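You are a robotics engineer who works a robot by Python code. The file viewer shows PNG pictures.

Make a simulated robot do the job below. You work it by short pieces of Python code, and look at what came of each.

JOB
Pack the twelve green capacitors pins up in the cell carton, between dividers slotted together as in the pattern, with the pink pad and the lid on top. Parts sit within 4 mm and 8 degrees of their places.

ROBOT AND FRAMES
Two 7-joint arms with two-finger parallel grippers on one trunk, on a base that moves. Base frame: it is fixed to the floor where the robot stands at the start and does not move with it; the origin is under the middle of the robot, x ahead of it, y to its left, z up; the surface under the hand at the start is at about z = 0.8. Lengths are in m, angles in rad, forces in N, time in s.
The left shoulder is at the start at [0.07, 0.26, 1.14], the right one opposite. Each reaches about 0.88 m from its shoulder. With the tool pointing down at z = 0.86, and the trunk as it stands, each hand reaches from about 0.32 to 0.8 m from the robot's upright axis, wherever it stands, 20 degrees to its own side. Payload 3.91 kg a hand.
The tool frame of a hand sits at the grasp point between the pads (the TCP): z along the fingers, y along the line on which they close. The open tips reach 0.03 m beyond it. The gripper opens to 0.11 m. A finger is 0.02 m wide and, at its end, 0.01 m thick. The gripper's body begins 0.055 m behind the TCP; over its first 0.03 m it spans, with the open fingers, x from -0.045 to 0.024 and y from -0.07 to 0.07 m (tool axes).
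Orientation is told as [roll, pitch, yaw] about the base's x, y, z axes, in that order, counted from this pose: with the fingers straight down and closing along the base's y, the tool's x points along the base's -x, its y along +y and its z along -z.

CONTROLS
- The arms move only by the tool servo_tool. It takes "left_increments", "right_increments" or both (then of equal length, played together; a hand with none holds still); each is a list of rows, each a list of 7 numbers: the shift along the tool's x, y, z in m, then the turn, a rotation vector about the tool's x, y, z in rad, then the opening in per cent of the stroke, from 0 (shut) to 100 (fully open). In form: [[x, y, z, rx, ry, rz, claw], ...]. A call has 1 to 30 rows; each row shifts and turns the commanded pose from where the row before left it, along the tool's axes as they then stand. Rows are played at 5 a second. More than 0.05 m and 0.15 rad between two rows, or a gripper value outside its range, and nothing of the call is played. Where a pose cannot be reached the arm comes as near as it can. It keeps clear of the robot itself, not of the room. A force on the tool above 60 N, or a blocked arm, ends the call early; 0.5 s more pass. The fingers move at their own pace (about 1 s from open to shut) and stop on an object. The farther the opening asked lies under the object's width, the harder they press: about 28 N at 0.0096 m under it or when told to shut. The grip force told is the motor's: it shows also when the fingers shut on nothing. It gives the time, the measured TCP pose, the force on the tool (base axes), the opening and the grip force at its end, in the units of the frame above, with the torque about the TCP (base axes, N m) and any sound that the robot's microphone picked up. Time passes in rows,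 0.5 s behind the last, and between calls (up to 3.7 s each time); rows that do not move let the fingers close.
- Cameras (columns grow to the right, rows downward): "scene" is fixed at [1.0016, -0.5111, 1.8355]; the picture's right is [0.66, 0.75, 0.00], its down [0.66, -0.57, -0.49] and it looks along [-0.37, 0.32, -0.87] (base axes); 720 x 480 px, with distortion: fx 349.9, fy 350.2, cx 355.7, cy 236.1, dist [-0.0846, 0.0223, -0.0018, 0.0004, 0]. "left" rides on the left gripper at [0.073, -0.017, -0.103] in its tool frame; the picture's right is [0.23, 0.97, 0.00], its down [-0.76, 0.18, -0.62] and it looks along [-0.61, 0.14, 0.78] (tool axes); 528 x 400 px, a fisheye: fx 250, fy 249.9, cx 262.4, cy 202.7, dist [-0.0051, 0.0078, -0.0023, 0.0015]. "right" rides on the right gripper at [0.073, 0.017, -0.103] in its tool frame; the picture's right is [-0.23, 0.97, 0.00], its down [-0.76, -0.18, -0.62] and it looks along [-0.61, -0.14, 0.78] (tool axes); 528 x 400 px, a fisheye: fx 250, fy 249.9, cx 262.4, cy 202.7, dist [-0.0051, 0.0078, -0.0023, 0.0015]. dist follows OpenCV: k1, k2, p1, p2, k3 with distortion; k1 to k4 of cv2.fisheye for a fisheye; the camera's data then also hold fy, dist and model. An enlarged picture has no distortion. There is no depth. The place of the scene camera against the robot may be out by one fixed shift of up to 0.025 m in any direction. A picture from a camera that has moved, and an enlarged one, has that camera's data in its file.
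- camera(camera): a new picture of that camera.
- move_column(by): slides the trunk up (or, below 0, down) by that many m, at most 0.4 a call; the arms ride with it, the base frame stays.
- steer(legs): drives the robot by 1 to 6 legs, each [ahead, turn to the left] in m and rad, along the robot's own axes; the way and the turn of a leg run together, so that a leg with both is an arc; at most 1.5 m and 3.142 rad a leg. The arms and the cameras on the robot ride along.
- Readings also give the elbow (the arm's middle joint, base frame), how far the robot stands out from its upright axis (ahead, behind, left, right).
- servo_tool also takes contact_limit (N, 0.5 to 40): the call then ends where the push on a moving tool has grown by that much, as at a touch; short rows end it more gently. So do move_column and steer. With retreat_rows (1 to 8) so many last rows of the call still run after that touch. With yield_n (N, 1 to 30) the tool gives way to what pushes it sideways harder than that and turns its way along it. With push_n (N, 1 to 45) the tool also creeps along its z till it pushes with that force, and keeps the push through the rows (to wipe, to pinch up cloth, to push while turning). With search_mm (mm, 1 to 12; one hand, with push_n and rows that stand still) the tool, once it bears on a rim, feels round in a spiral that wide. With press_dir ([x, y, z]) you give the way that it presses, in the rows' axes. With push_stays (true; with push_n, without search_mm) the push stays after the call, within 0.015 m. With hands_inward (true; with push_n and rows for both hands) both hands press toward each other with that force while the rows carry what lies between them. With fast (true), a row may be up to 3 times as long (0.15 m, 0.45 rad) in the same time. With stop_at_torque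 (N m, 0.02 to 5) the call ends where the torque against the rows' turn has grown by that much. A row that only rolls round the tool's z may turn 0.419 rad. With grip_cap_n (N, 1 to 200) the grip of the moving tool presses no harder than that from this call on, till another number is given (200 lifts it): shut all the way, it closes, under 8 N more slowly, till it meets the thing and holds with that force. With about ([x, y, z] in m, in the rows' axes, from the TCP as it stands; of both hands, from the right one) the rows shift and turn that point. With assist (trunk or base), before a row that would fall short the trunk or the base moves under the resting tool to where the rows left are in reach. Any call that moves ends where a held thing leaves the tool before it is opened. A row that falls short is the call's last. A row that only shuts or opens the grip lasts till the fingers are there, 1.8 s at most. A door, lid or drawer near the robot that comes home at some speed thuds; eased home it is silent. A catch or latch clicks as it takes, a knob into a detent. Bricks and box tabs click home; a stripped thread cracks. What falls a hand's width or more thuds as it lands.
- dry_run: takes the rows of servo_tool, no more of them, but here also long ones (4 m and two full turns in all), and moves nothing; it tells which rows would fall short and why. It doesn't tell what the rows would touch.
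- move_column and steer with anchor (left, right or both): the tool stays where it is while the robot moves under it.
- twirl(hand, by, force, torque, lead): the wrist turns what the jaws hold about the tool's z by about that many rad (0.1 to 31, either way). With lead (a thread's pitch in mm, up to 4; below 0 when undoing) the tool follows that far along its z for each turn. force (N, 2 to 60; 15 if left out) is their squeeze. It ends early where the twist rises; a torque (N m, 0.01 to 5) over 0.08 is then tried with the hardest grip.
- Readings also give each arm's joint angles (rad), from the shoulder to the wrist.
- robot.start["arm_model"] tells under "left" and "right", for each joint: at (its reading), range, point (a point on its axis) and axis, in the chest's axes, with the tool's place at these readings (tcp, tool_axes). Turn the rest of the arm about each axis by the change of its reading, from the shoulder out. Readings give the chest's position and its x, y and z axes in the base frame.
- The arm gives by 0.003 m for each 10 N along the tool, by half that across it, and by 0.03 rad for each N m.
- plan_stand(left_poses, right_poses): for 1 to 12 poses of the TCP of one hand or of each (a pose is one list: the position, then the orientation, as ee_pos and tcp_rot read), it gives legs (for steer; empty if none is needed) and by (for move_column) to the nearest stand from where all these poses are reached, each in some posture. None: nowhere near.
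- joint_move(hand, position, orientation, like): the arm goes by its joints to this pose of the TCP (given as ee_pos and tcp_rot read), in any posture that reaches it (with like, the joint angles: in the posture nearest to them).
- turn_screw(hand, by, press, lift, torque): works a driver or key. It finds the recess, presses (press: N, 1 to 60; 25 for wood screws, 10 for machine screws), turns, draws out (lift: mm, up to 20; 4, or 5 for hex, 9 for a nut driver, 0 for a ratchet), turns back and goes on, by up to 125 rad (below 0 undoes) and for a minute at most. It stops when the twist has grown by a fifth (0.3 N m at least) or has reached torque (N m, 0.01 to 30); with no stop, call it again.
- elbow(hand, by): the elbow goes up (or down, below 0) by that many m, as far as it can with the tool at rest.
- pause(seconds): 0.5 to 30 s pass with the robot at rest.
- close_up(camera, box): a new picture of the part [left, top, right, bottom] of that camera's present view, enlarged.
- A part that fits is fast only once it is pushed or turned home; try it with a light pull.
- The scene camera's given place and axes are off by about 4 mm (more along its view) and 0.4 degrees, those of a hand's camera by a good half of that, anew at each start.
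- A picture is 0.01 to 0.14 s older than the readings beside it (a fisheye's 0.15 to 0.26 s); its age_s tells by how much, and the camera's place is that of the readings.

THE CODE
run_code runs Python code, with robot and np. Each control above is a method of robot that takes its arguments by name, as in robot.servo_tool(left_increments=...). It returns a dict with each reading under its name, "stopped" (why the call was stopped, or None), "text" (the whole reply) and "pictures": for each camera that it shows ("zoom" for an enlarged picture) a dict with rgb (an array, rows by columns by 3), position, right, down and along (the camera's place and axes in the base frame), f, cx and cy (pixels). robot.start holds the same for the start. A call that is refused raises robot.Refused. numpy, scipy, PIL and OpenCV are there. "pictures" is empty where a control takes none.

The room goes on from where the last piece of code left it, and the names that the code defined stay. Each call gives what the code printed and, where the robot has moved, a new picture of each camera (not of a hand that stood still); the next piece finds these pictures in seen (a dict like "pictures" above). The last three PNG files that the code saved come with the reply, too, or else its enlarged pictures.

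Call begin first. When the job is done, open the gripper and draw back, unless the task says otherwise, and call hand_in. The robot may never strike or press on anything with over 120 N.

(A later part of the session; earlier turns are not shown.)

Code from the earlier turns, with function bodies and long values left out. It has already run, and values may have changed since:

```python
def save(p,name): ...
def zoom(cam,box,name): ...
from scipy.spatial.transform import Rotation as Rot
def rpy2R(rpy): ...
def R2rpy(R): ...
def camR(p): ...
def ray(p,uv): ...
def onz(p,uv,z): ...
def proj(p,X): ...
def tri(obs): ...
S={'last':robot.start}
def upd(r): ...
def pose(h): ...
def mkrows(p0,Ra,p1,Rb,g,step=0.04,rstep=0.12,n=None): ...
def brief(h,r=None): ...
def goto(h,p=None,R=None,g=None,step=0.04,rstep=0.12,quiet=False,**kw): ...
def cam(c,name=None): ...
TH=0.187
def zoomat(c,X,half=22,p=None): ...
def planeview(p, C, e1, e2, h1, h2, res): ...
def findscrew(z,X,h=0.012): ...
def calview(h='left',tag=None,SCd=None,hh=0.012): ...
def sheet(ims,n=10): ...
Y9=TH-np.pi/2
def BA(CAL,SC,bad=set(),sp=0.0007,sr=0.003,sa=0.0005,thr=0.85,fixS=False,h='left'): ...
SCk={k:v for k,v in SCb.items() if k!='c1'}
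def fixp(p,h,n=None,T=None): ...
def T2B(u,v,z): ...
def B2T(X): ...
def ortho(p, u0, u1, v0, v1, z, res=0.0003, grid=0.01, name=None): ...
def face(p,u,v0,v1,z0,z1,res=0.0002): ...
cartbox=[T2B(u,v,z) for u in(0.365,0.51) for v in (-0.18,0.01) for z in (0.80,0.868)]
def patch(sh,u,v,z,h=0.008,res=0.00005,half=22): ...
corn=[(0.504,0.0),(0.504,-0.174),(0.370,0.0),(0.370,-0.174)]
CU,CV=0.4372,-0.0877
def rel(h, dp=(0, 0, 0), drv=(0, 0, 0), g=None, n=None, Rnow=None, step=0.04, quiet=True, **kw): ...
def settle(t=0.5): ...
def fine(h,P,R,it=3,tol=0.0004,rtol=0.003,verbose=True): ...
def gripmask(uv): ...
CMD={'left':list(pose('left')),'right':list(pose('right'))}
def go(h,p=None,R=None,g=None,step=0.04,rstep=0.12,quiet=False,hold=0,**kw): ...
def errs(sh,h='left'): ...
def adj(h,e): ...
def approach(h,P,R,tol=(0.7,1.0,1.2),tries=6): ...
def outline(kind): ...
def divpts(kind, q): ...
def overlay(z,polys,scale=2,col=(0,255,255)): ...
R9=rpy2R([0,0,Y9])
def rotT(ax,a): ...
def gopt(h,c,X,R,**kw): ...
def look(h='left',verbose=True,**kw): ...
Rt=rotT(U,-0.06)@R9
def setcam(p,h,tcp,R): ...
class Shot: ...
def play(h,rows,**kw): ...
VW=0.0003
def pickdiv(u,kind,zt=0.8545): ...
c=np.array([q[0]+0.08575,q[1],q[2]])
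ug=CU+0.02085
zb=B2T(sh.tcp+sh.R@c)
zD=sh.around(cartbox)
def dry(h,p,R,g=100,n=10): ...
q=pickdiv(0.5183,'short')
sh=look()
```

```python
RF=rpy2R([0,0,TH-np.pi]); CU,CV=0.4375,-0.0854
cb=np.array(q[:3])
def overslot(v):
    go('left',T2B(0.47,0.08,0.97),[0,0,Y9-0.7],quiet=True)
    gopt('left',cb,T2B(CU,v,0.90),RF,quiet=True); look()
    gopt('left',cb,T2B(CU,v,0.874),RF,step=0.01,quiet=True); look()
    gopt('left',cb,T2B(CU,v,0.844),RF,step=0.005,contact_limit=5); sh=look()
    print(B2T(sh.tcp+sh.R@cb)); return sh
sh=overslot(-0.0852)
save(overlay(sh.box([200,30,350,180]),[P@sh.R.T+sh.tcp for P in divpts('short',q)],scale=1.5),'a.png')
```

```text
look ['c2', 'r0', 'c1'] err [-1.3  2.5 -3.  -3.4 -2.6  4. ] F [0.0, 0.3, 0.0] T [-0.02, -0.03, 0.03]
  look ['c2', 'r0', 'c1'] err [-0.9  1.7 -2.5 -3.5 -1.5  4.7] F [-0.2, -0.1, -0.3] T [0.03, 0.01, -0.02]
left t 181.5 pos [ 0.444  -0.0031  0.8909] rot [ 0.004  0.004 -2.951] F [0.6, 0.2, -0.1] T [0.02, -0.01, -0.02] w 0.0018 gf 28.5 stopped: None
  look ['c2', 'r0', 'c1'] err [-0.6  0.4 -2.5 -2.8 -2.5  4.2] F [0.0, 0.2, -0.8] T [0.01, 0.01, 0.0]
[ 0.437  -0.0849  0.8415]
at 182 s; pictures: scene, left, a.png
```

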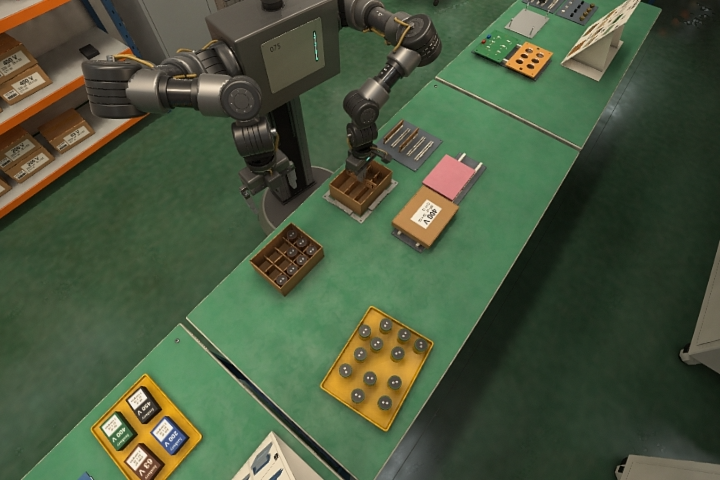

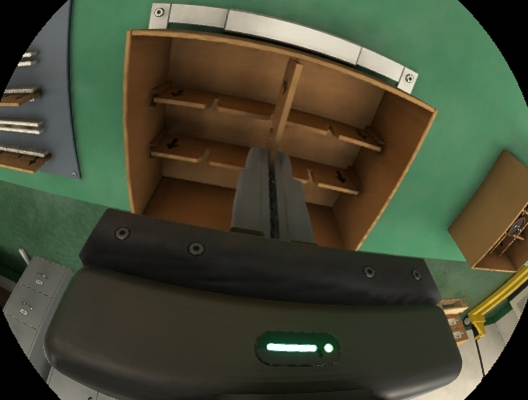

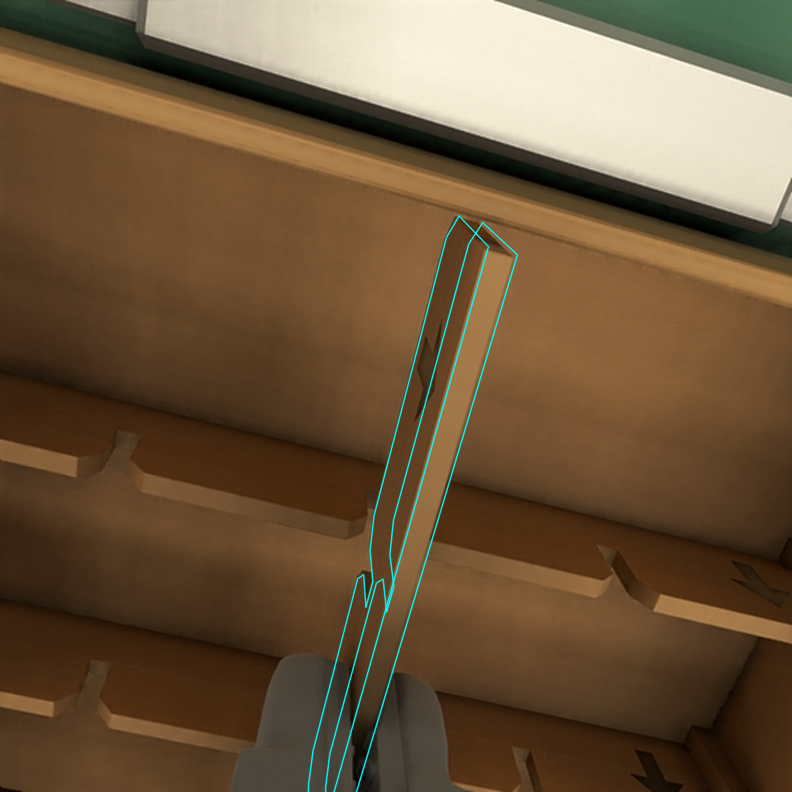

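```python
adj('left',np.array([-0.7,0.7,-1.2,-1.5,-1,1.5]))
def seat(v):
    gopt('left',cb,T2B(CU,v,0.810),RF,step=0.004,contact_limit=7)
    if S['last']['stopped']:
        sh=look(); print('early stop at',B2T(sh.tcp+sh.R@cb)); return sh,False
    gopt('left',cb,T2B(CU,v,0.797),RF,step=0.002,contact_limit=6)
    sh=look(); zb=B2T(sh.tcp+sh.R@cb); print(zb); return sh,zb[2]<0.8038
sh,ok=seat(-0.0852); print(ok)
save(overlay(sh.box([200,30,350,180]),[P@sh.R.T+sh.tcp for P in divpts('short',q)],scale=1.5),'a.png')
```

```text
left t 184.4 pos [ 0.4472 -0.0026  0.8588] rot [-0.002 -0.002 -2.951] F [-0.3, -0.3, -0.4] T [-0.01, -0.01, -0.01] w 0.0018 gf 28.2 stopped: None
left t 186.4 pos [ 0.4467 -0.0038  0.8517] rot [-0.002 -0.004 -2.951] F [0.9, 0.3, 0.9] T [-0.02, 0.03, -0.01] w 0.0018 gf 27.6 stopped: stopped in row 7 (left hand): the force on the tool changed by as much as was asked; the commanded pose now lies on the row's line, as far along as the tool got
  look ['c2', 'r0', 'c1'] err [ 0.8 -0.9  0.   3.3  4.4  4.3] F [0.2, -0.6, 1.6] T [-0.01, 0.04, 0.0]
[ 0.4381 -0.0859  0.8022]
True
at 187 s; pictures: scene, left, a.png
```

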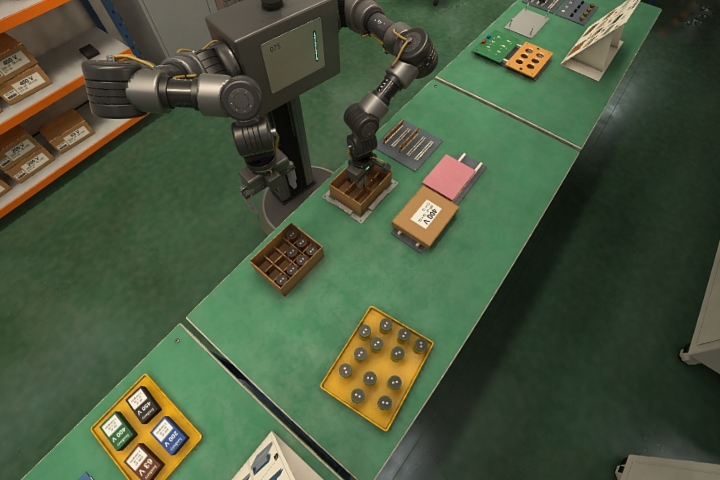

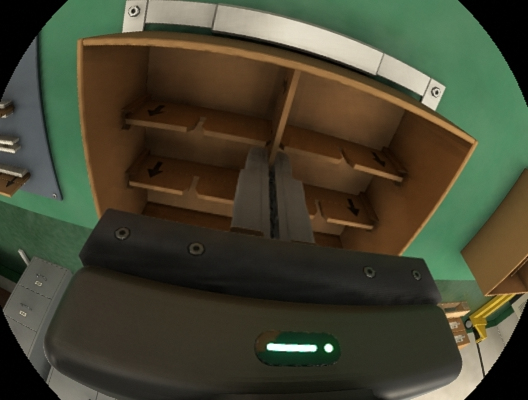

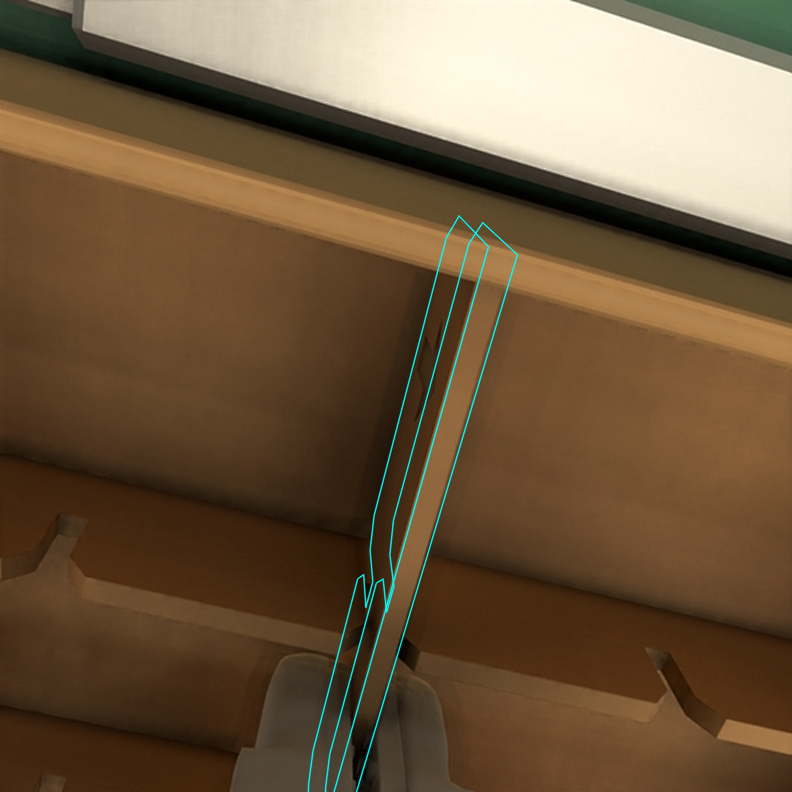

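```python
def leave():
    go('left',g=18,hold=1,quiet=True)
    go('left',CMD['left'][0]+[0,0,0.03],step=0.01,quiet=True)
    go('left',CMD['left'][0]+[0,0,0.08],step=0.03,quiet=True)
leave(); sh=look()
zD=sh.around(cartbox); save(ortho(zD,0.36,0.515,-0.185,0.01,0.838,res=0.00025),'c.png')
go('left',T2B(0.47,0.1,0.97),R9,g=22)
q=pickdiv(0.447,'short'); cb=np.array(q[:3])
sh=look(); save(overlay(sh.box([230,20,350,140]),[P@sh.R.T+sh.tcp for P in divpts('short',q)],scale=1.2),'a.png')
sh=overslot(-0.1271)
save(overlay(sh.box([200,30,350,180]),[P@sh.R.T+sh.tcp for P in divpts('short',q)],scale=1.2),'b.png')
```

```text
look ['c2', 'r0', 'c1'] err [ 1.1 -0.1 -1.9  4.2  5.3 -4.5] F [-0.8, 0.2, -0.5] T [0.01, 0.0, -0.03]
left t 193.8 pos [0.4446 0.1854 0.9721] rot [-0.003 -0.007 -1.386] F [0.3, 0.3, 0.0] T [0.0, 0.0, -0.03] w 0.024 gf 0.1 stopped: None
  look ['r0', 'r2'] err [ 0.7 -1.1  1.8 -2.8  2.2 -2.3] F [-0.4, -0.1, 0.3] T [0.0, -0.02, 0.01]
  look ['r2'] err [ 0.5 -1.2  0.2 -1.6  2.2 -2.3] F [0.6, 0.3, 0.2] T [-0.01, 0.02, -0.01]
left t 199.3 pos [0.403  0.2817 0.8553] rot [-0.001 -0.002 -1.386] F [0.3, -0.4, 0.1] T [0.01, 0.02, -0.02] w 0.0019 gf 28.0 stopped: None
  look ['r2'] err [ 0.6 -1.2  0.1 -1.6  2.3 -2.3] F [-1.3, 0.7, -0.3] T [0.0, -0.05, 0.0]
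q [ 0.0013 -0.0005  0.0506]
left t 201.1 pos [0.4022 0.2814 0.876 ] rot [-0.001 -0.002 -1.388] F [-0.3, 0.0, 0.3] T [-0.01, -0.01, 0.03] w 0.0019 gf 28.7 stopped: None
left t 202.4 pos [0.4032 0.2818 0.9488] rot [-0.001 -0.002 -1.388] F [-0.3, 0.2, 0.2] T [0.0, 0.0, -0.03] w 0.0019 gf 27.9 stopped: None
  look ['r0', 'r2', 'r3'] err [ 1.3 -0.9 -0.  -2.9  2.  -2.7] F [0.2, 0.2, -0.4] T [-0.02, -0.01, 0.0]
  look ['c2', 'r0', 'c1'] err [ 0.8 -1.1 -2.1 -0.3 -4.7  1.5] F [0.1, 0.1, -0.6] T [0.02, 0.03, -0.01]
  look ['c2', 'r0', 'c1'] err [ 0.7 -1.3 -0.4 -0.8 -5.   2. ] F [0.1, 0.5, 0.0] T [0.04, 0.03, 0.02]
left t 210.5 pos [ 0.4526 -0.0455  0.8934] rot [ 0.002  0.006 -2.955] F [0.9, -0.2, -0.9] T [-0.01, 0.04, -0.01] w 0.0019 gf 28.1 stopped: None
  look ['c2', 'r0', 'c1'] err [ 0.8 -0.6 -1.4 -0.6 -4.8  2.3] F [0.1, 0.0, 0.9] T [-0.01, -0.01, 0.02]
[ 0.4386 -0.1277  0.8426]
at 211 s; pictures: scene, left, c.png, a.png, b.png
```

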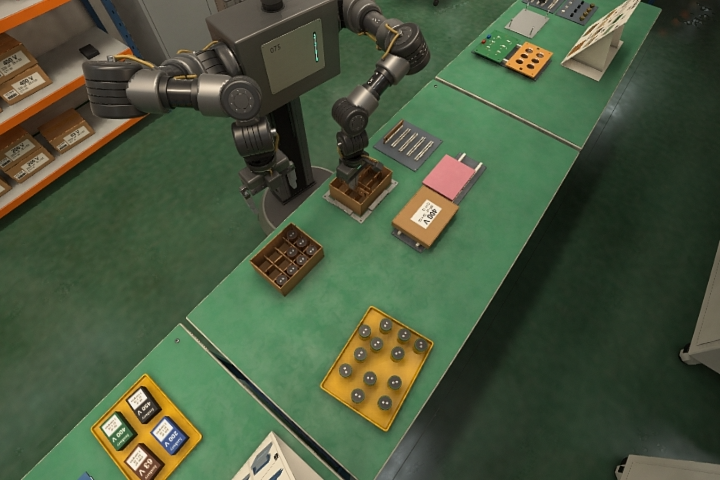

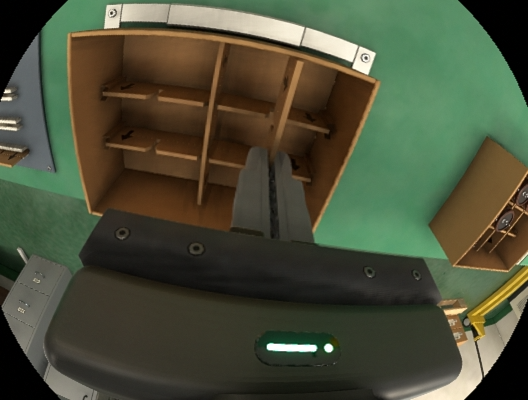

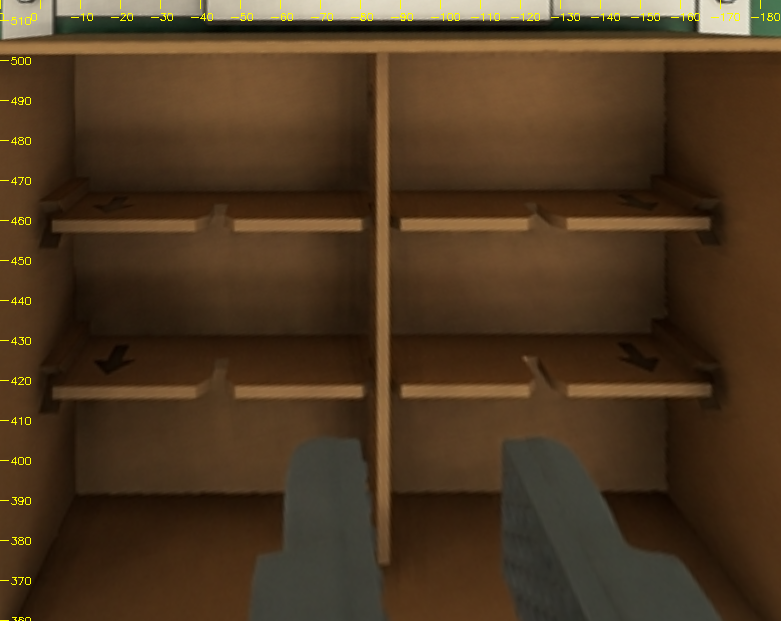

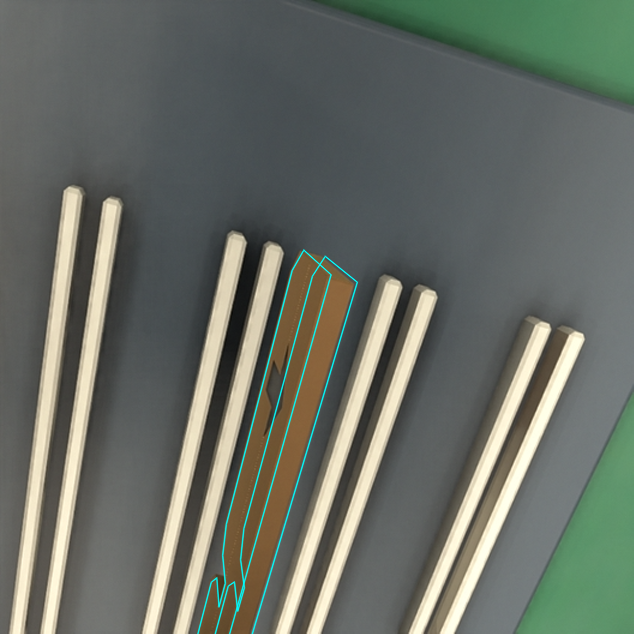

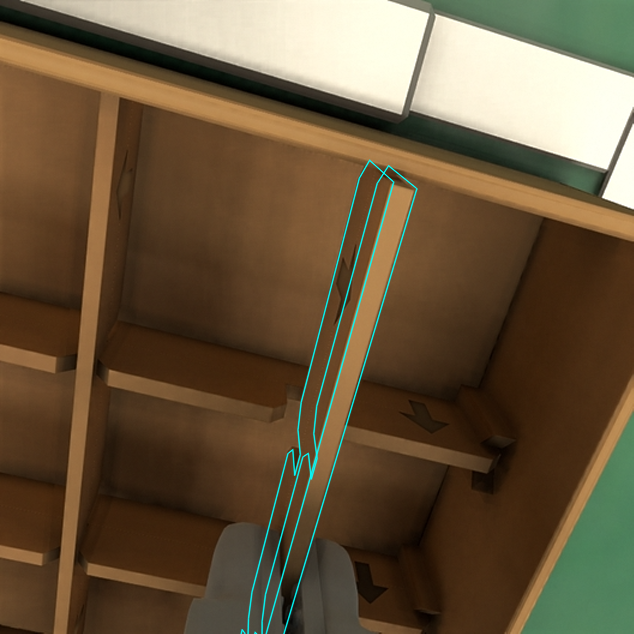

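```python
adj('left',np.array([0.6,-0.7,0,0,0,0])); CU=0.4378
sh,ok=seat(-0.1271); print(ok); assert ok
leave()
go('left',T2B(0.47,0.1,0.97),R9,g=22)
upd(robot.move_column(by=0.05)); CMD['left'][0]=CMD['left'][0]+[0,0,0.05]; CMD['right'][0]=CMD['right'][0]+[0,0,0.05]; look()
print(dry('left',T2B(0.376,0.2024,0.95),R9),dry('left',T2B(0.376,0.2024,0.854),R9))
save(cam('left'),'a.png')
```

```text
left t 213.2 pos [ 0.4541 -0.0452  0.8615] rot [ 0.001  0.003 -2.952] F [-0.8, 0.9, -0.7] T [0.03, -0.04, 0.01] w 0.0019 gf 27.3 stopped: None
left t 215.0 pos [ 0.4526 -0.043   0.8519] rot [ 0.001 -0.001 -2.957] F [-0.1, 0.6, 0.3] T [-0.06, 0.02, 0.0] w 0.0019 gf 27.9 stopped: stopped in row 6 (left hand): the force on the tool changed by as much as was asked; the commanded pose now lies on the row's line, as far along as the tool got
  look ['c2', 'r0', 'c1'] err [0.2 0.5 0.6 0.1 2.1 0.8] F [-0.1, 0.4, 0.6] T [-0.02, 0.07, -0.01]
[ 0.4379 -0.1265  0.8018]
True
left t 221.7 pos [0.443  0.1875 0.9707] rot [-0.004 -0.002 -1.383] F [-1.1, 0.4, -0.2] T [0.03, -0.02, 0.01] w 0.0238 gf 0.0 stopped: None
  look ['c2', 'c3', 'r0', 'r3'] err [ 0.2  1.2  0.9 -0.9  3.4 -0.2] F [-0.3, -1.0, 0.8] T [-0.01, 0.02, 0.01]
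every row is in reach every row is in reach
at 223 s; pictures: scene, right, left, a.png
```

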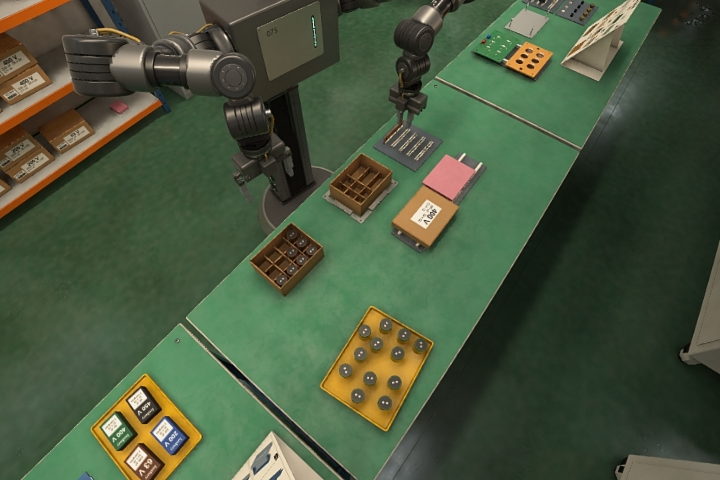

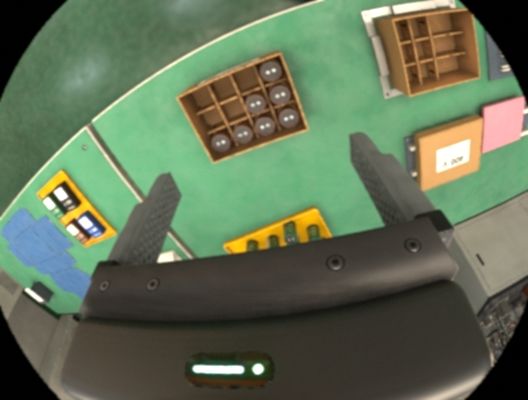

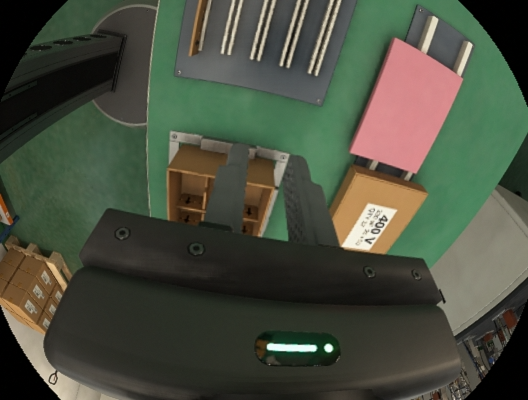

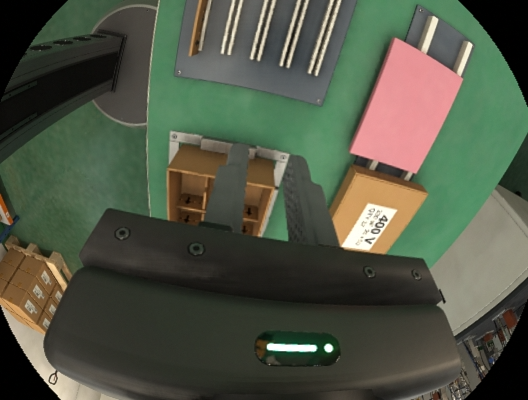

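```python
q=pickdiv(0.376,'short'); cb=np.array(q[:3])
sh=look(); save(overlay(sh.box([230,20,350,140]),[P@sh.R.T+sh.tcp for P in divpts('short',q)],scale=1.2),'a.png')
sh=overslot(-0.0436)
save(overlay(sh.box([200,30,350,180]),[P@sh.R.T+sh.tcp for P in divpts('short',q)],scale=1.2),'b.png')
```

```text
look ['r1', 'r2'] err [-0.4  1.7  0.4 -0.1 -0.4 -1.6] F [0.5, -0.3, 0.2] T [-0.04, -0.03, 0.02]
  look ['r1', 'r2'] err [ 0.4  1.2  0.8 -0.1  0.3 -1.2] F [-0.6, 0.4, 0.7] T [-0.02, -0.01, 0.01]
left t 230.1 pos [0.3312 0.2709 0.8546] rot [-0.001  0.    -1.387] F [0.7, -0.7, -0.3] T [0.03, 0.03, -0.02] w 0.0021 gf 28.1 stopped: None
  look ['r1', 'r2'] err [ 0.4  1.3  0.7  0.1  0.7 -2. ] F [-0.2, 0.7, 0.5] T [-0.01, -0.01, -0.02]
q [-0.0013 -0.0004  0.0512]
left t 231.8 pos [0.3315 0.271  0.8755] rot [ 0.002  0.    -1.384] F [-0.4, 0.7, -0.6] T [0.0, -0.01, -0.02] w 0.0021 gf 28.4 stopped: None
left t 234.1 pos [0.3318 0.2686 0.9504] rot [ 0.     0.001 -1.382] F [-0.2, -0.3, 0.2] T [-0.01, 0.0, -0.01] w 0.0021 gf 27.9 stopped: None
  look ['r0', 'r1', 'r2', 'r3'] err [-0.6 -0.7  0.4  1.8  0.2  0.5] F [0.7, -0.3, -0.4] T [0.03, -0.02, -0.03]
  look ['c2', 'c3', 'r0', 'r1', 'c1'] err [ 1.   0.5 -0.3  5.   2.5 -0.1] F [-0.7, -0.4, -0.4] T [-0.01, -0.03, 0.02]
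  look ['c2', 'c3', 'r0', 'r1', 'c1'] err [ 0.6  1.   0.2  5.4  2.8 -0.2] F [0.2, 0.6, 0.1] T [0.01, 0.03, 0.03]
left t 242.7 pos [0.4393 0.0404 0.8956] rot [-0.003 -0.001 -2.956] F [-1.3, -0.3, -0.6] T [-0.02, -0.01, 0.0] w 0.0021 gf 28.1 stopped: None
  look ['c2', 'r0', 'c1'] err [ 0.1  0.9 -0.3  4.9  1.5 -0.1] F [-0.3, -0.2, -0.7] T [0.0, -0.01, -0.01]
[ 0.4378 -0.0425  0.8437]
at 243 s; pictures: scene, left, a.png, b.png
```

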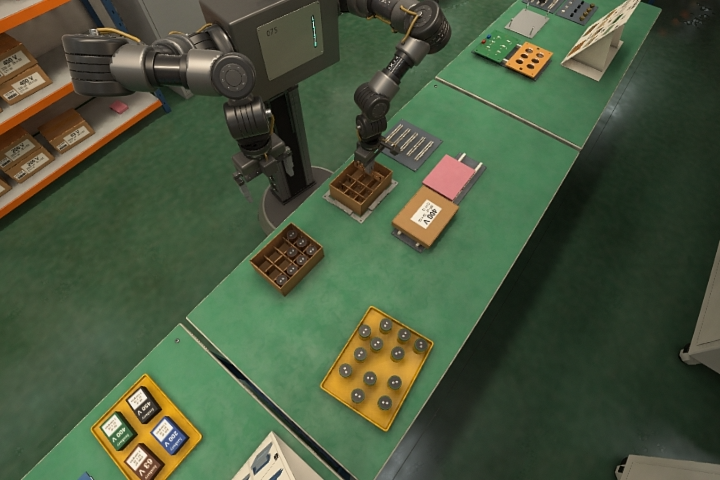

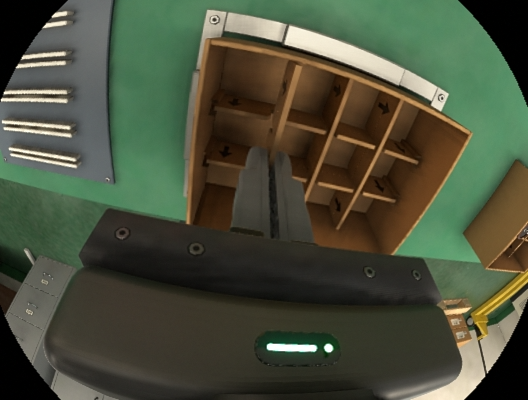

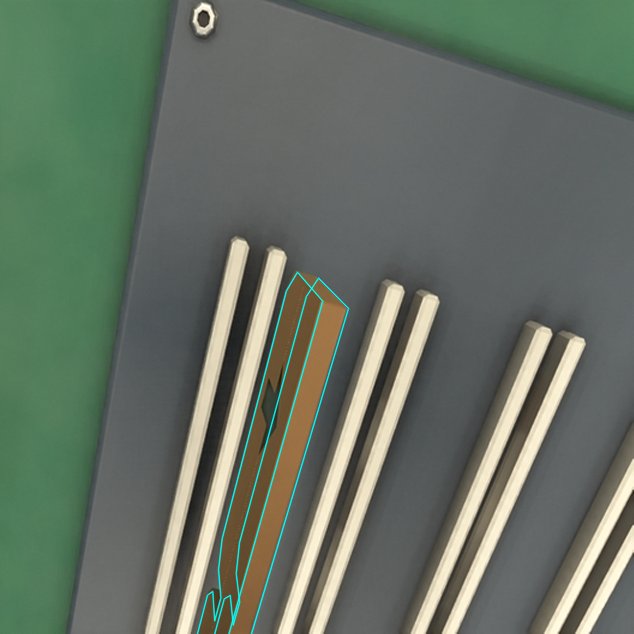

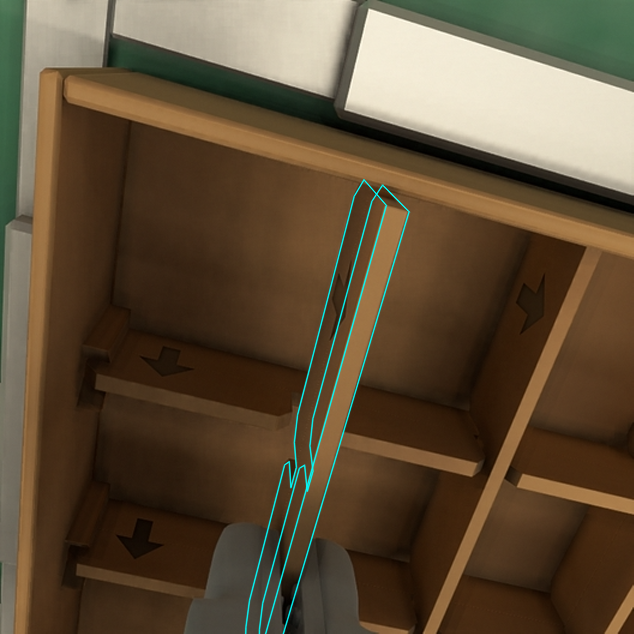

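```python
adj('left',np.array([0.3,0.7,0,1,1,0]))
sh,ok=seat(-0.0436); print(ok); assert ok
leave()
go('left',T2B(0.43,-0.0855,0.98),RF,g=100); sh=look()
zD=sh.around(cartbox); save(zD,'a.png'); save(ortho(zD,0.36,0.515,-0.185,0.01,0.838,res=0.00025),'c.png')
save(np.hstack([patch(sh,u,v,0.868) for u,v in corn]),'b.png')
```

```text
left t 245.5 pos [0.4399 0.0395 0.861 ] rot [ 0.003  0.002 -2.957] F [-0.7, 1.2, 0.2] T [-0.01, -0.02, -0.01] w 0.0021 gf 27.3 stopped: None
left t 247.5 pos [0.4399 0.0386 0.8525] rot [ 0.001  0.001 -2.957] F [-0.3, 0.3, 0.9] T [-0.02, 0.07, -0.03] w 0.0021 gf 28.1 stopped: stopped in row 7 (left hand): the force on the tool changed by as much as was asked; the commanded pose now lies on the row's line, as far along as the tool got
  look ['c2', 'c1'] err [ 0.   0.4 -0.3 -3.3 -1.8 -0.6] F [0.7, 0.0, -0.2] T [-0.02, 0.06, -0.01]
[ 0.4379 -0.0433  0.801 ]
True
left t 252.4 pos [ 0.4397 -0.0039  0.9783] rot [ 0.002  0.    -2.957] F [-0.4, 0.0, -0.1] T [-0.01, 0.03, 0.01] w 0.1099 gf 0.0 stopped: None
  look ['c2', 'r0', 'r1', 'c1'] err [ 0.9  1.  -2.   1.   0.3 -1. ] F [-0.5, 0.8, 0.0] T [0.02, 0.0, 0.02]
at 253 s; pictures: scene, left, a.png, c.png, b.png
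```

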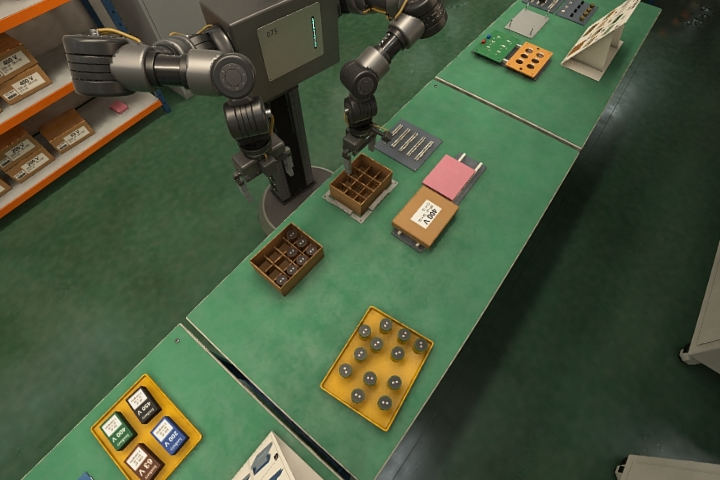

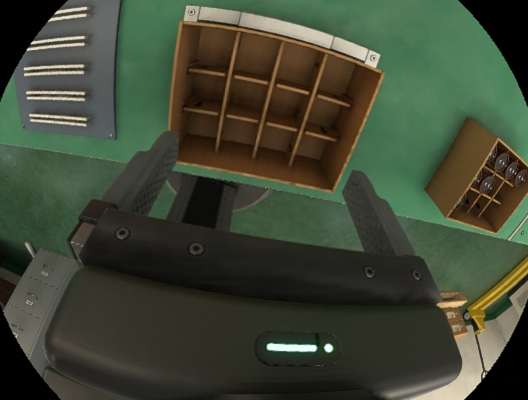

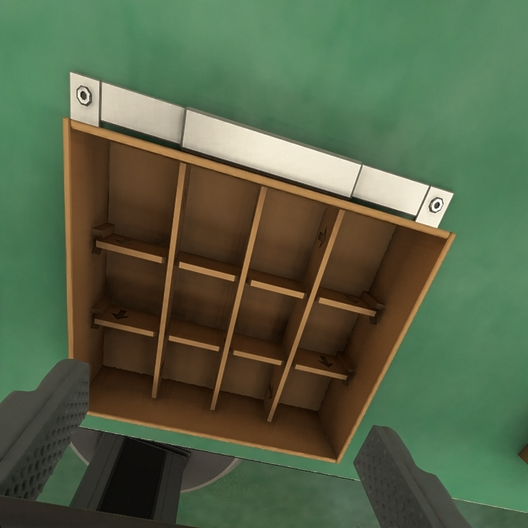

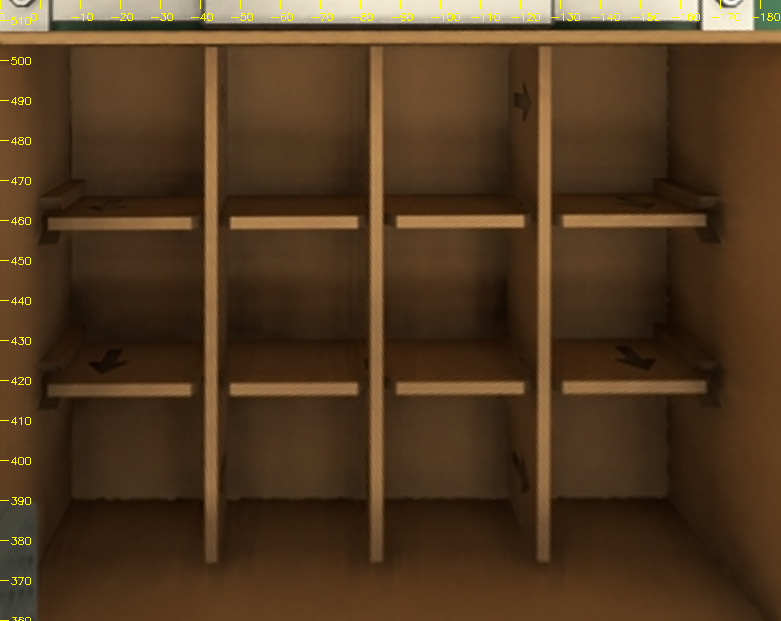

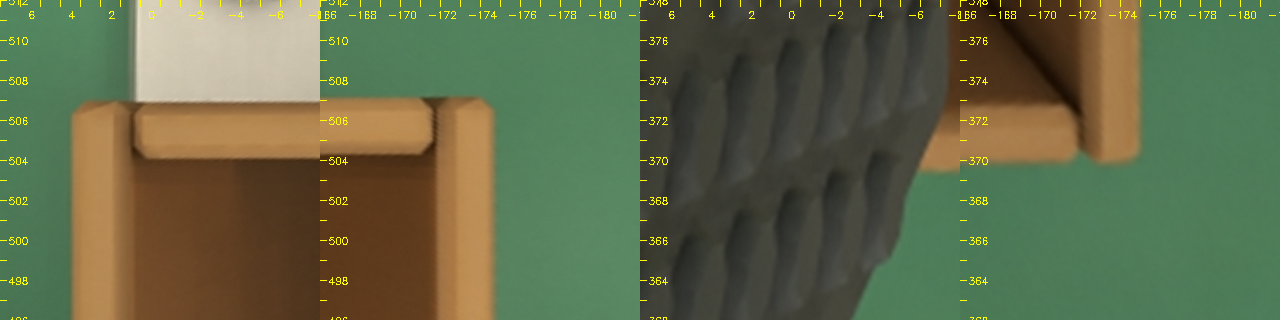

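```python
print('lid',B2T(np.array([[0.6194,-0.0156,0.83],[0.7622,0.0094,0.83],[0.7289,0.2029,0.83],[0.5808,0.177,0.83]])+[0.012,-0.013,0]))
print('pad',B2T(np.array([[0.5691,0.1841,0.83],[0.6955,0.2094,0.83],[0.6656,0.375,0.83],[0.5426,0.3513,0.83]])+[0.012,-0.013,0]))
go('left',T2B(0.55,0.05,1.0),R9)
upd(robot.move_column(by=-0.11)) if False else None
P=T2B(0.58,0.05,0.98); print(dry('left',P,[0,0,TH-0.2]))
go('left',P,[0,0,TH-0.2]); shA=look(); print(S['last']['left_joint angles'])
lidbox=[T2B(u,v,z) for u in(0.60,0.78) for v in (-0.17,0.06) for z in (0.80,0.85)]
padbox=[T2B(u,v,z) for u in(0.59,0.76) for v in (0.05,0.32) for z in (0.80,0.84)]
zl1=shA.around(lidbox); zp1=shA.around(padbox); save(zl1,'a.png'); save(zp1,'b.png')
```

```text
lid [[ 0.6151 -0.1455  0.83  ]
 [ 0.76   -0.1475  0.83  ]
 [ 0.7633  0.0488  0.83  ]
 [ 0.613   0.0509  0.83  ]]
pad [[0.6028 0.0601 0.83  ]
 [0.7317 0.0614 0.83  ]
 [0.7331 0.2297 0.83  ]
 [0.6078 0.2293 0.83  ]]
left t 256.2 pos [0.5312 0.1523 0.9986] rot [-0.008  0.001 -1.382] F [0.5, 0.2, 0.9] T [0.02, 0.04, 0.04] w 0.1099 gf 0.1 stopped: None
every row is in reach
left t 259.1 pos [0.5608 0.1567 0.9799] rot [ 0.004  0.003 -0.011] F [-0.5, -0.7, -0.4] T [0.03, -0.03, 0.01] w 0.1099 gf 0.1 stopped: None
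  look ['r2', 'r3', 'c1'] err [-0.1  0.3 -1.3  4.   2.3  1.7] F [0.3, 0.6, 0.1] T [-0.01, -0.02, -0.01]
[1.738, 0.314, -1.908, 1.548, -1.292, 0.168, 2.789]
at 260 s; pictures: scene, left, a.png, b.png
```

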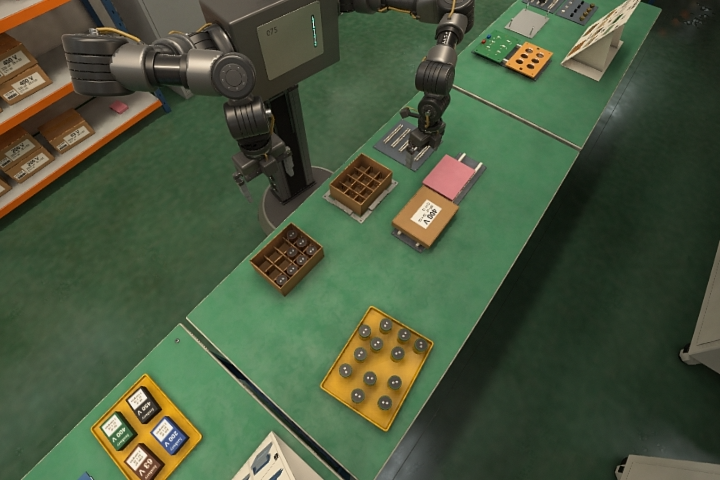

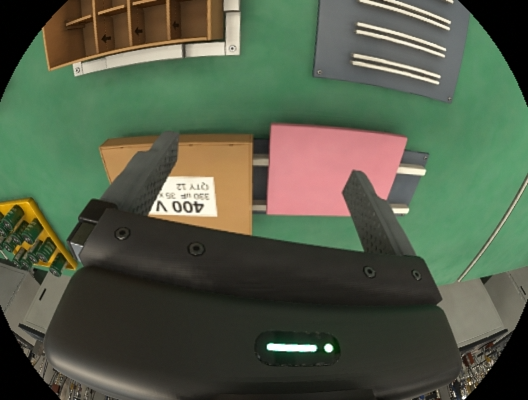

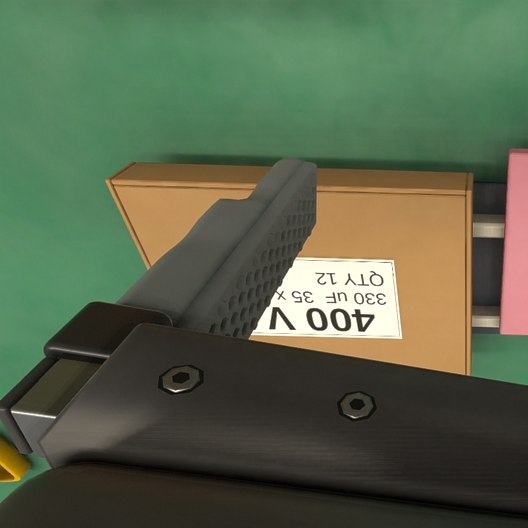

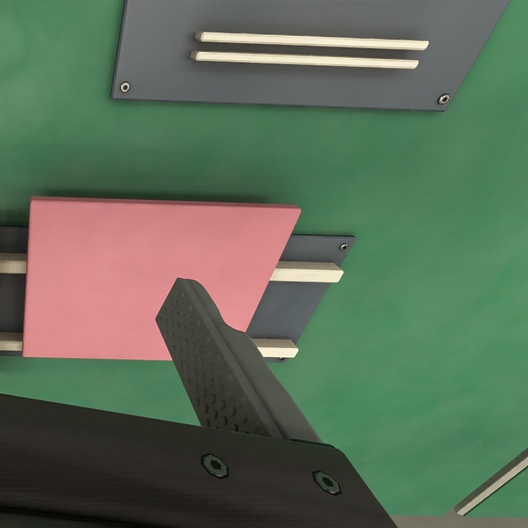

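```python
for P,R in [(T2B(0.66,0.33,0.90),[0,-0.1,Y9]),(T2B(0.67,0.12,1.0),[0,0.3,Y9]),(T2B(0.67,-0.1,1.0),[0,0.2,Y9])]: print(dry('left',P,R))
go('left',T2B(0.66,0.33,0.98),[0,0,Y9])
go('left',T2B(0.66,0.33,0.90),[0,0,Y9]); shB=look()
zp2=shB.around(padbox+[T2B(0.69,-0.15,0.85)]); save(zp2,'a.png')
go('left',T2B(0.66,0.33,0.98),[0,0,Y9])
go('left',T2B(0.67,0.12,1.0),[0,0.3,Y9]); shC=look()
zp3=shC.around(padbox); save(zp3,'b.png')
go('left',T2B(0.67,-0.1,1.0),[0,0.2,Y9]); shD=look()
zl3=shD.around(lidbox); save(zl3,'c.png')
```

```text
every row is in reach
every row is in reach
left hand would fall short: row 8, 9, 10 (row 8: joint 3 at its end (1 is at the shoulder); short by 0.009 m and 0.07 rad; another posture of the arm reaches the last pose; with assist the robot looks for a place from which the rows are in reach)
left t 262.5 pos [0.5876 0.4471 0.9781] rot [ 0.    -0.006 -1.384] F [-0.5, 0.6, 0.0] T [-0.02, 0.03, 0.02] w 0.1099 gf 0.1 stopped: None
left t 263.4 pos [0.5879 0.4471 0.899 ] rot [ 0.    -0.004 -1.382] F [-0.7, 0.1, -0.1] T [-0.01, 0.0, -0.01] w 0.1099 gf 0.1 stopped: None
  look ['r1', 'r2'] err [ 0.4 -0.  -1.9 -3.9 -0.9  2. ] F [0.3, -0.5, -0.3] T [0.0, 0.0, 0.01]
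left t 264.8 pos [0.5874 0.4454 0.9789] rot [ 0.002 -0.005 -1.382] F [0.8, 0.1, -0.2] T [-0.01, 0.04, 0.01] w 0.1099 gf 0.0 stopped: None
left t 266.7 pos [0.6369 0.2427 0.9998] rot [-0.001  0.294 -1.382] F [0.8, -0.5, -0.3] T [0.03, 0.01, 0.04] w 0.1099 gf 0.0 stopped: None
  look ['c3', 'r0', 'r3'] err [ 0.8 -1.5  0.5 -5.5  1.8  1.2] F [0.5, 0.0, 0.6] T [-0.02, 0.02, -0.01]
left t 268.6 pos [0.6556 0.1165 1.0001] rot [-0.002  0.235 -1.386] F [-0.8, -0.3, 0.2] T [-0.01, -0.01, 0.01] w 0.1099 gf 0.0 stopped: None
  look ['c2', 'c3', 'r0', 'r3'] err [-3.3 92.5 -0.1 35.7  2.1 -1.4] F [-0.2, 0.0, 0.9] T [0.0, -0.04, 0.02]
at 269 s; pictures: scene, left, a.png, b.png, c.png
```

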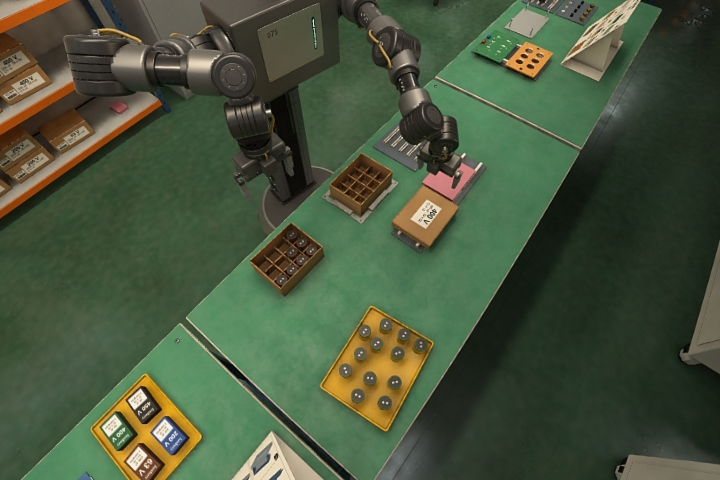

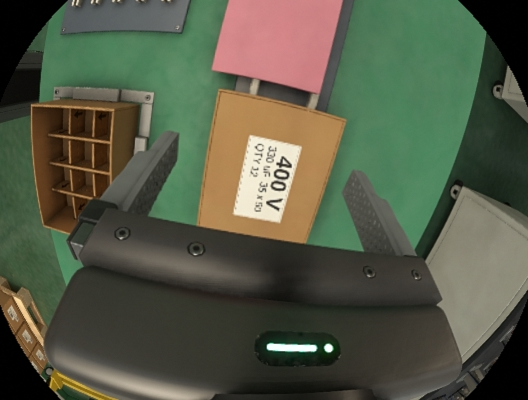

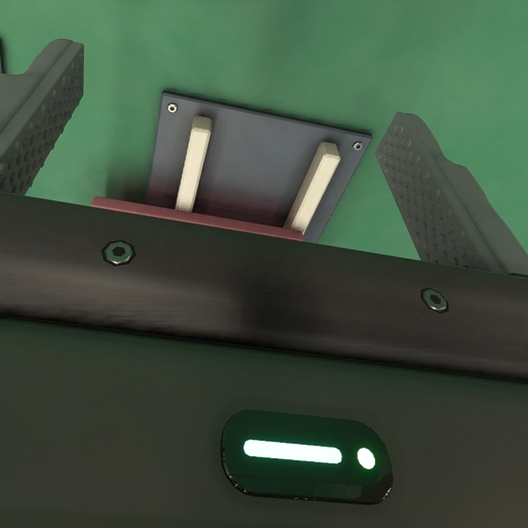

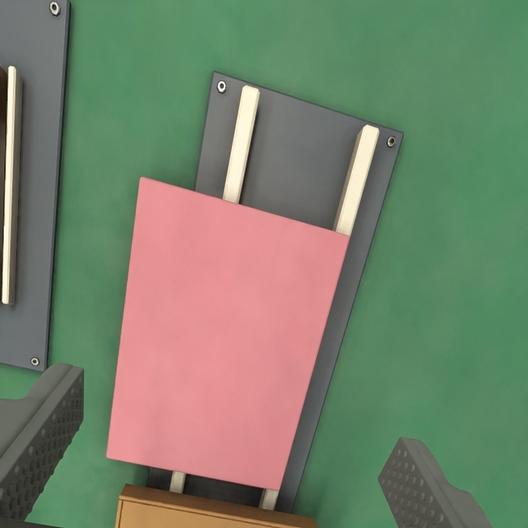

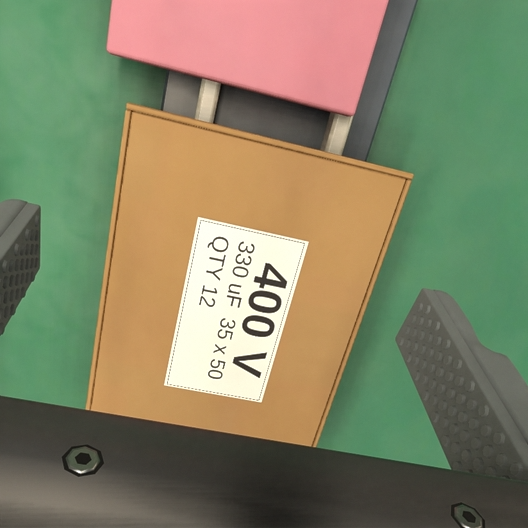

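```python
print(S['last']['text'])
CMD['left']=[shD.tcp.copy(),shD.R.copy()]
def T(obs,name):
    X,e=tri(obs); print(name,B2T(X),e); return X
T([(zp3,(140,177)),(zp1,(301,208)),(zp2,(92,205))],'pad near-left top')
T([(zp3,(106,458)),(zp1,(30,201)),(zl3,(107,50))],'pad near-right top')
T([(zp3,(279,490)),(zp1,(23,357)),(zl3,(355,112))],'pad far-right top')
T([(zl3,(126,108)),(zl1,(473,190))],'lid near-left top')
T([(zl3,(128,103)),(zl1,(473,173)),(zp3,(125,484))],'lid near-left bottom')
a1=T([(zp3,(221,86)),(zp1,(343,246)),(zp2,(172,108))],'screw')
a2=T([(zp3,(391,142)),(zp2,(358,146))],'screw')
T([(zp3,(251,87)),(zp1,(343,274)),(zp2,(201,127))],'rail1 end top')
T([(zp3,(371,127)),(zp1,(297,347)),(zp2,(330,154))],'rail2 end top')
save(np.hstack([ortho(zp3,0.59,0.78,0.03,0.32,0.838,res=0.0005),ortho(zl3,0.59,0.78,-0.17,0.1,0.85,res=0.0005)]),'a.png')
```

```text
t: 269.1
left_ee_pos: [0.6557, 0.1165, 1.0001]
left_tcp_rot: [-0.002, 0.235, -1.386]
left_wrist_force: [-0.2, 0.0, 0.9]
left_mean force: [0.1, 0.1, -0.13]
left_ft_torque: [0.0, -0.04, 0.02]
left_width: 0.1099
left_grasp_force: 0.0
left_joint angles: [1.709, -0.305, -2.552, 0.499, -1.384, 0.822, 0.929]
left_elbow: [0.4253, 0.1306, 1.2695]
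right_ee_pos: [0.4698, -0.3272, 1.1603]
right_tcp_rot: [-0.001, 0.004, 0.006]
right_wrist_force: [0.4, -0.4, 0.8]
right_mean force: [0.23, 0.2, 0.53]
right_ft_torque: [-0.03, -0.01, 0.01]
right_width: 0.1098
right_grasp_force: 0.0
right_joint angles: [2.377, 0.721, -2.176, 1.967, -1.328, 0.525, 2.691]
right_elbow: [0.2927, -0.4872, 1.4492]
trunk travel left (down, up): [-0.756, 0.184]
robot x, y, heading: [-0.0026, -0.0032, -0.005]
stands out: [0.73, 0.284, 0.332, 0.57]
chest position: [0.0001, -0.0003, 1.2468]
chest axes: [[1.0, 0.0, -0.0002], [0.0, 1.0, -0.0002], [0.0002, 0.0002, 1.0]]
pad near-left top [0.5993 0.2257 0.8267] [0.1, 0.3, 0.4]
pad near-right top [0.5995 0.058  0.8276] [0.3, 0.5, 0.7]
pad far-right top [0.7252 0.059  0.8283] [0.4, 0.5, 0.7]
lid near-left top [0.6139 0.0376 0.8415] [1.7, 1.7]
lid near-left bottom [0.613  0.0385 0.8213] [0.9, 0.3, 0.8]
screw [0.634  0.2845 0.8043] [0.3, 0.3, 0.1]
screw [0.74   0.2842 0.8043] [0.0, 0.0]
rail1 end top [0.6504 0.2842 0.8164] [0.7, 0.8, 0.1]
rail2 end top [0.7213 0.2834 0.8152] [1.6, 2.1, 0.9]
at 269 s; pictures: a.png
```

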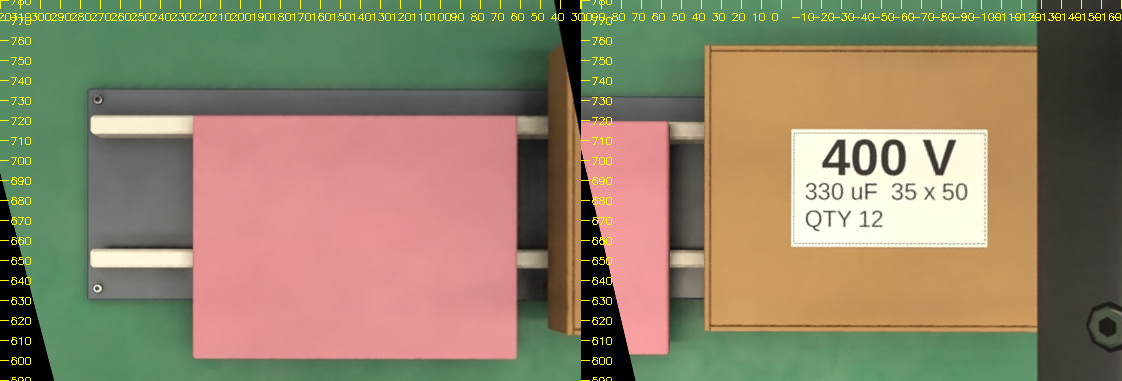

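```python
SCk['p0']=a1; SCk['p1']=a2
go('left',T2B(0.55,0.2,1.05),R9); look()
AM=robot.start['arm_model']
def fk(h,qv,full=False):
    m=AM[h]; R=np.eye(3); t=np.zeros(3); pts=[]; axs=[]
    for i in range(7):
        a=np.array(m['axis'][i]); a=a/np.linalg.norm(a); p=np.array(m['point'][i])
        pts.append(R@p+t); axs.append(R@a)
        K=np.array([[0,-a[2],a[1]],[a[2],0,-a[0]],[-a[1],a[0],0]]); d=qv[i]-m['at'][i]
        Ri=np.eye(3)+np.sin(d)*K+(1-np.cos(d))*K@K
        t=t+R@(p-Ri@p); R=R@Ri
    P=R@np.array(m['tcp'])+t; Rt=R@np.array(m['tool_axes']).T
    return (P,Rt,np.array(pts),np.array(axs)) if full else (P,Rt)
def ik(h,P,R,q0,it=60,mar=0.03):
    rg=np.array(AM[h]['range']); lo=rg[:,0]+mar; hi=rg[:,1]-mar; qv=np.clip(np.array(q0,float),lo,hi)
    for k in range(it):
        p,Rt,pts,axs=fk(h,qv,True); M=R@Rt.T
        rv=Rot.from_matrix(M).as_rotvec()
        e=np.r_[P-p,0.3*rv]
        if np.linalg.norm(e)<5e-4: return qv,True
        J=np.vstack([np.cross(axs,p-pts).T,0.3*axs.T]); w=np.ones(7)
        for _ in range(2):
            Jw=J*w; dq=w*(Jw.T@np.linalg.solve(Jw@Jw.T+1e-4*np.eye(6),e))
            w=np.where(((qv<=lo+1e-6)&(dq<0))|((qv>=hi-1e-6)&(dq>0)),0,w)
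        s_=max(1,np.abs(dq).max()/0.3); qv=np.clip(qv+dq/s_,lo,hi)
    return qv,False
r=S['last']
for h in('left','right'):
    p,Rt=fk(h,r[h+'_joint angles']); C=np.array(r['chest axes']).T
    print(C@p+r['chest position'],r[h+'_ee_pos'],R2rpy(C@Rt),r[h+'_tcp_rot'])
zt=zoom('scene',[315,300,440,435],'a.png')
print(B2T(onz(robot.start['pictures']['scene'],[(187,318),(300,208),(430,83)],0.8)+[0.012,-0.013,0]))
```

```text
left t 271.3 pos [0.5064 0.2982 1.0493] rot [ 0.006  0.002 -1.387] F [0.8, 0.4, 0.2] T [-0.05, 0.01, 0.01] w 0.1099 gf 0.0 stopped: None
  look ['c2', 'r0', 'r1', 'r2', 'r3', 'p0', 'p1'] err [ 2.9  0.3 -1.1  4.7 -3.  -2.1] F [-0.1, -0.1, 0.2] T [0.01, 0.02, -0.01]
[0.5055 0.2991 1.0499] [0.5062, 0.3006, 1.0487] [ 0.0039  0.0042 -1.3857] [0.004, 0.004, -1.387]
[ 0.4709 -0.328   1.1612] [0.4696, -0.327, 1.1605] [-0.0011  0.0047  0.0071] [-0.001, 0.004, 0.006]
[[ 0.3138 -0.7961  0.8   ]
 [ 0.3161 -0.2833  0.8   ]
 [ 0.3144  0.5893  0.8   ]]
at 272 s; pictures: scene, left, a.png
```

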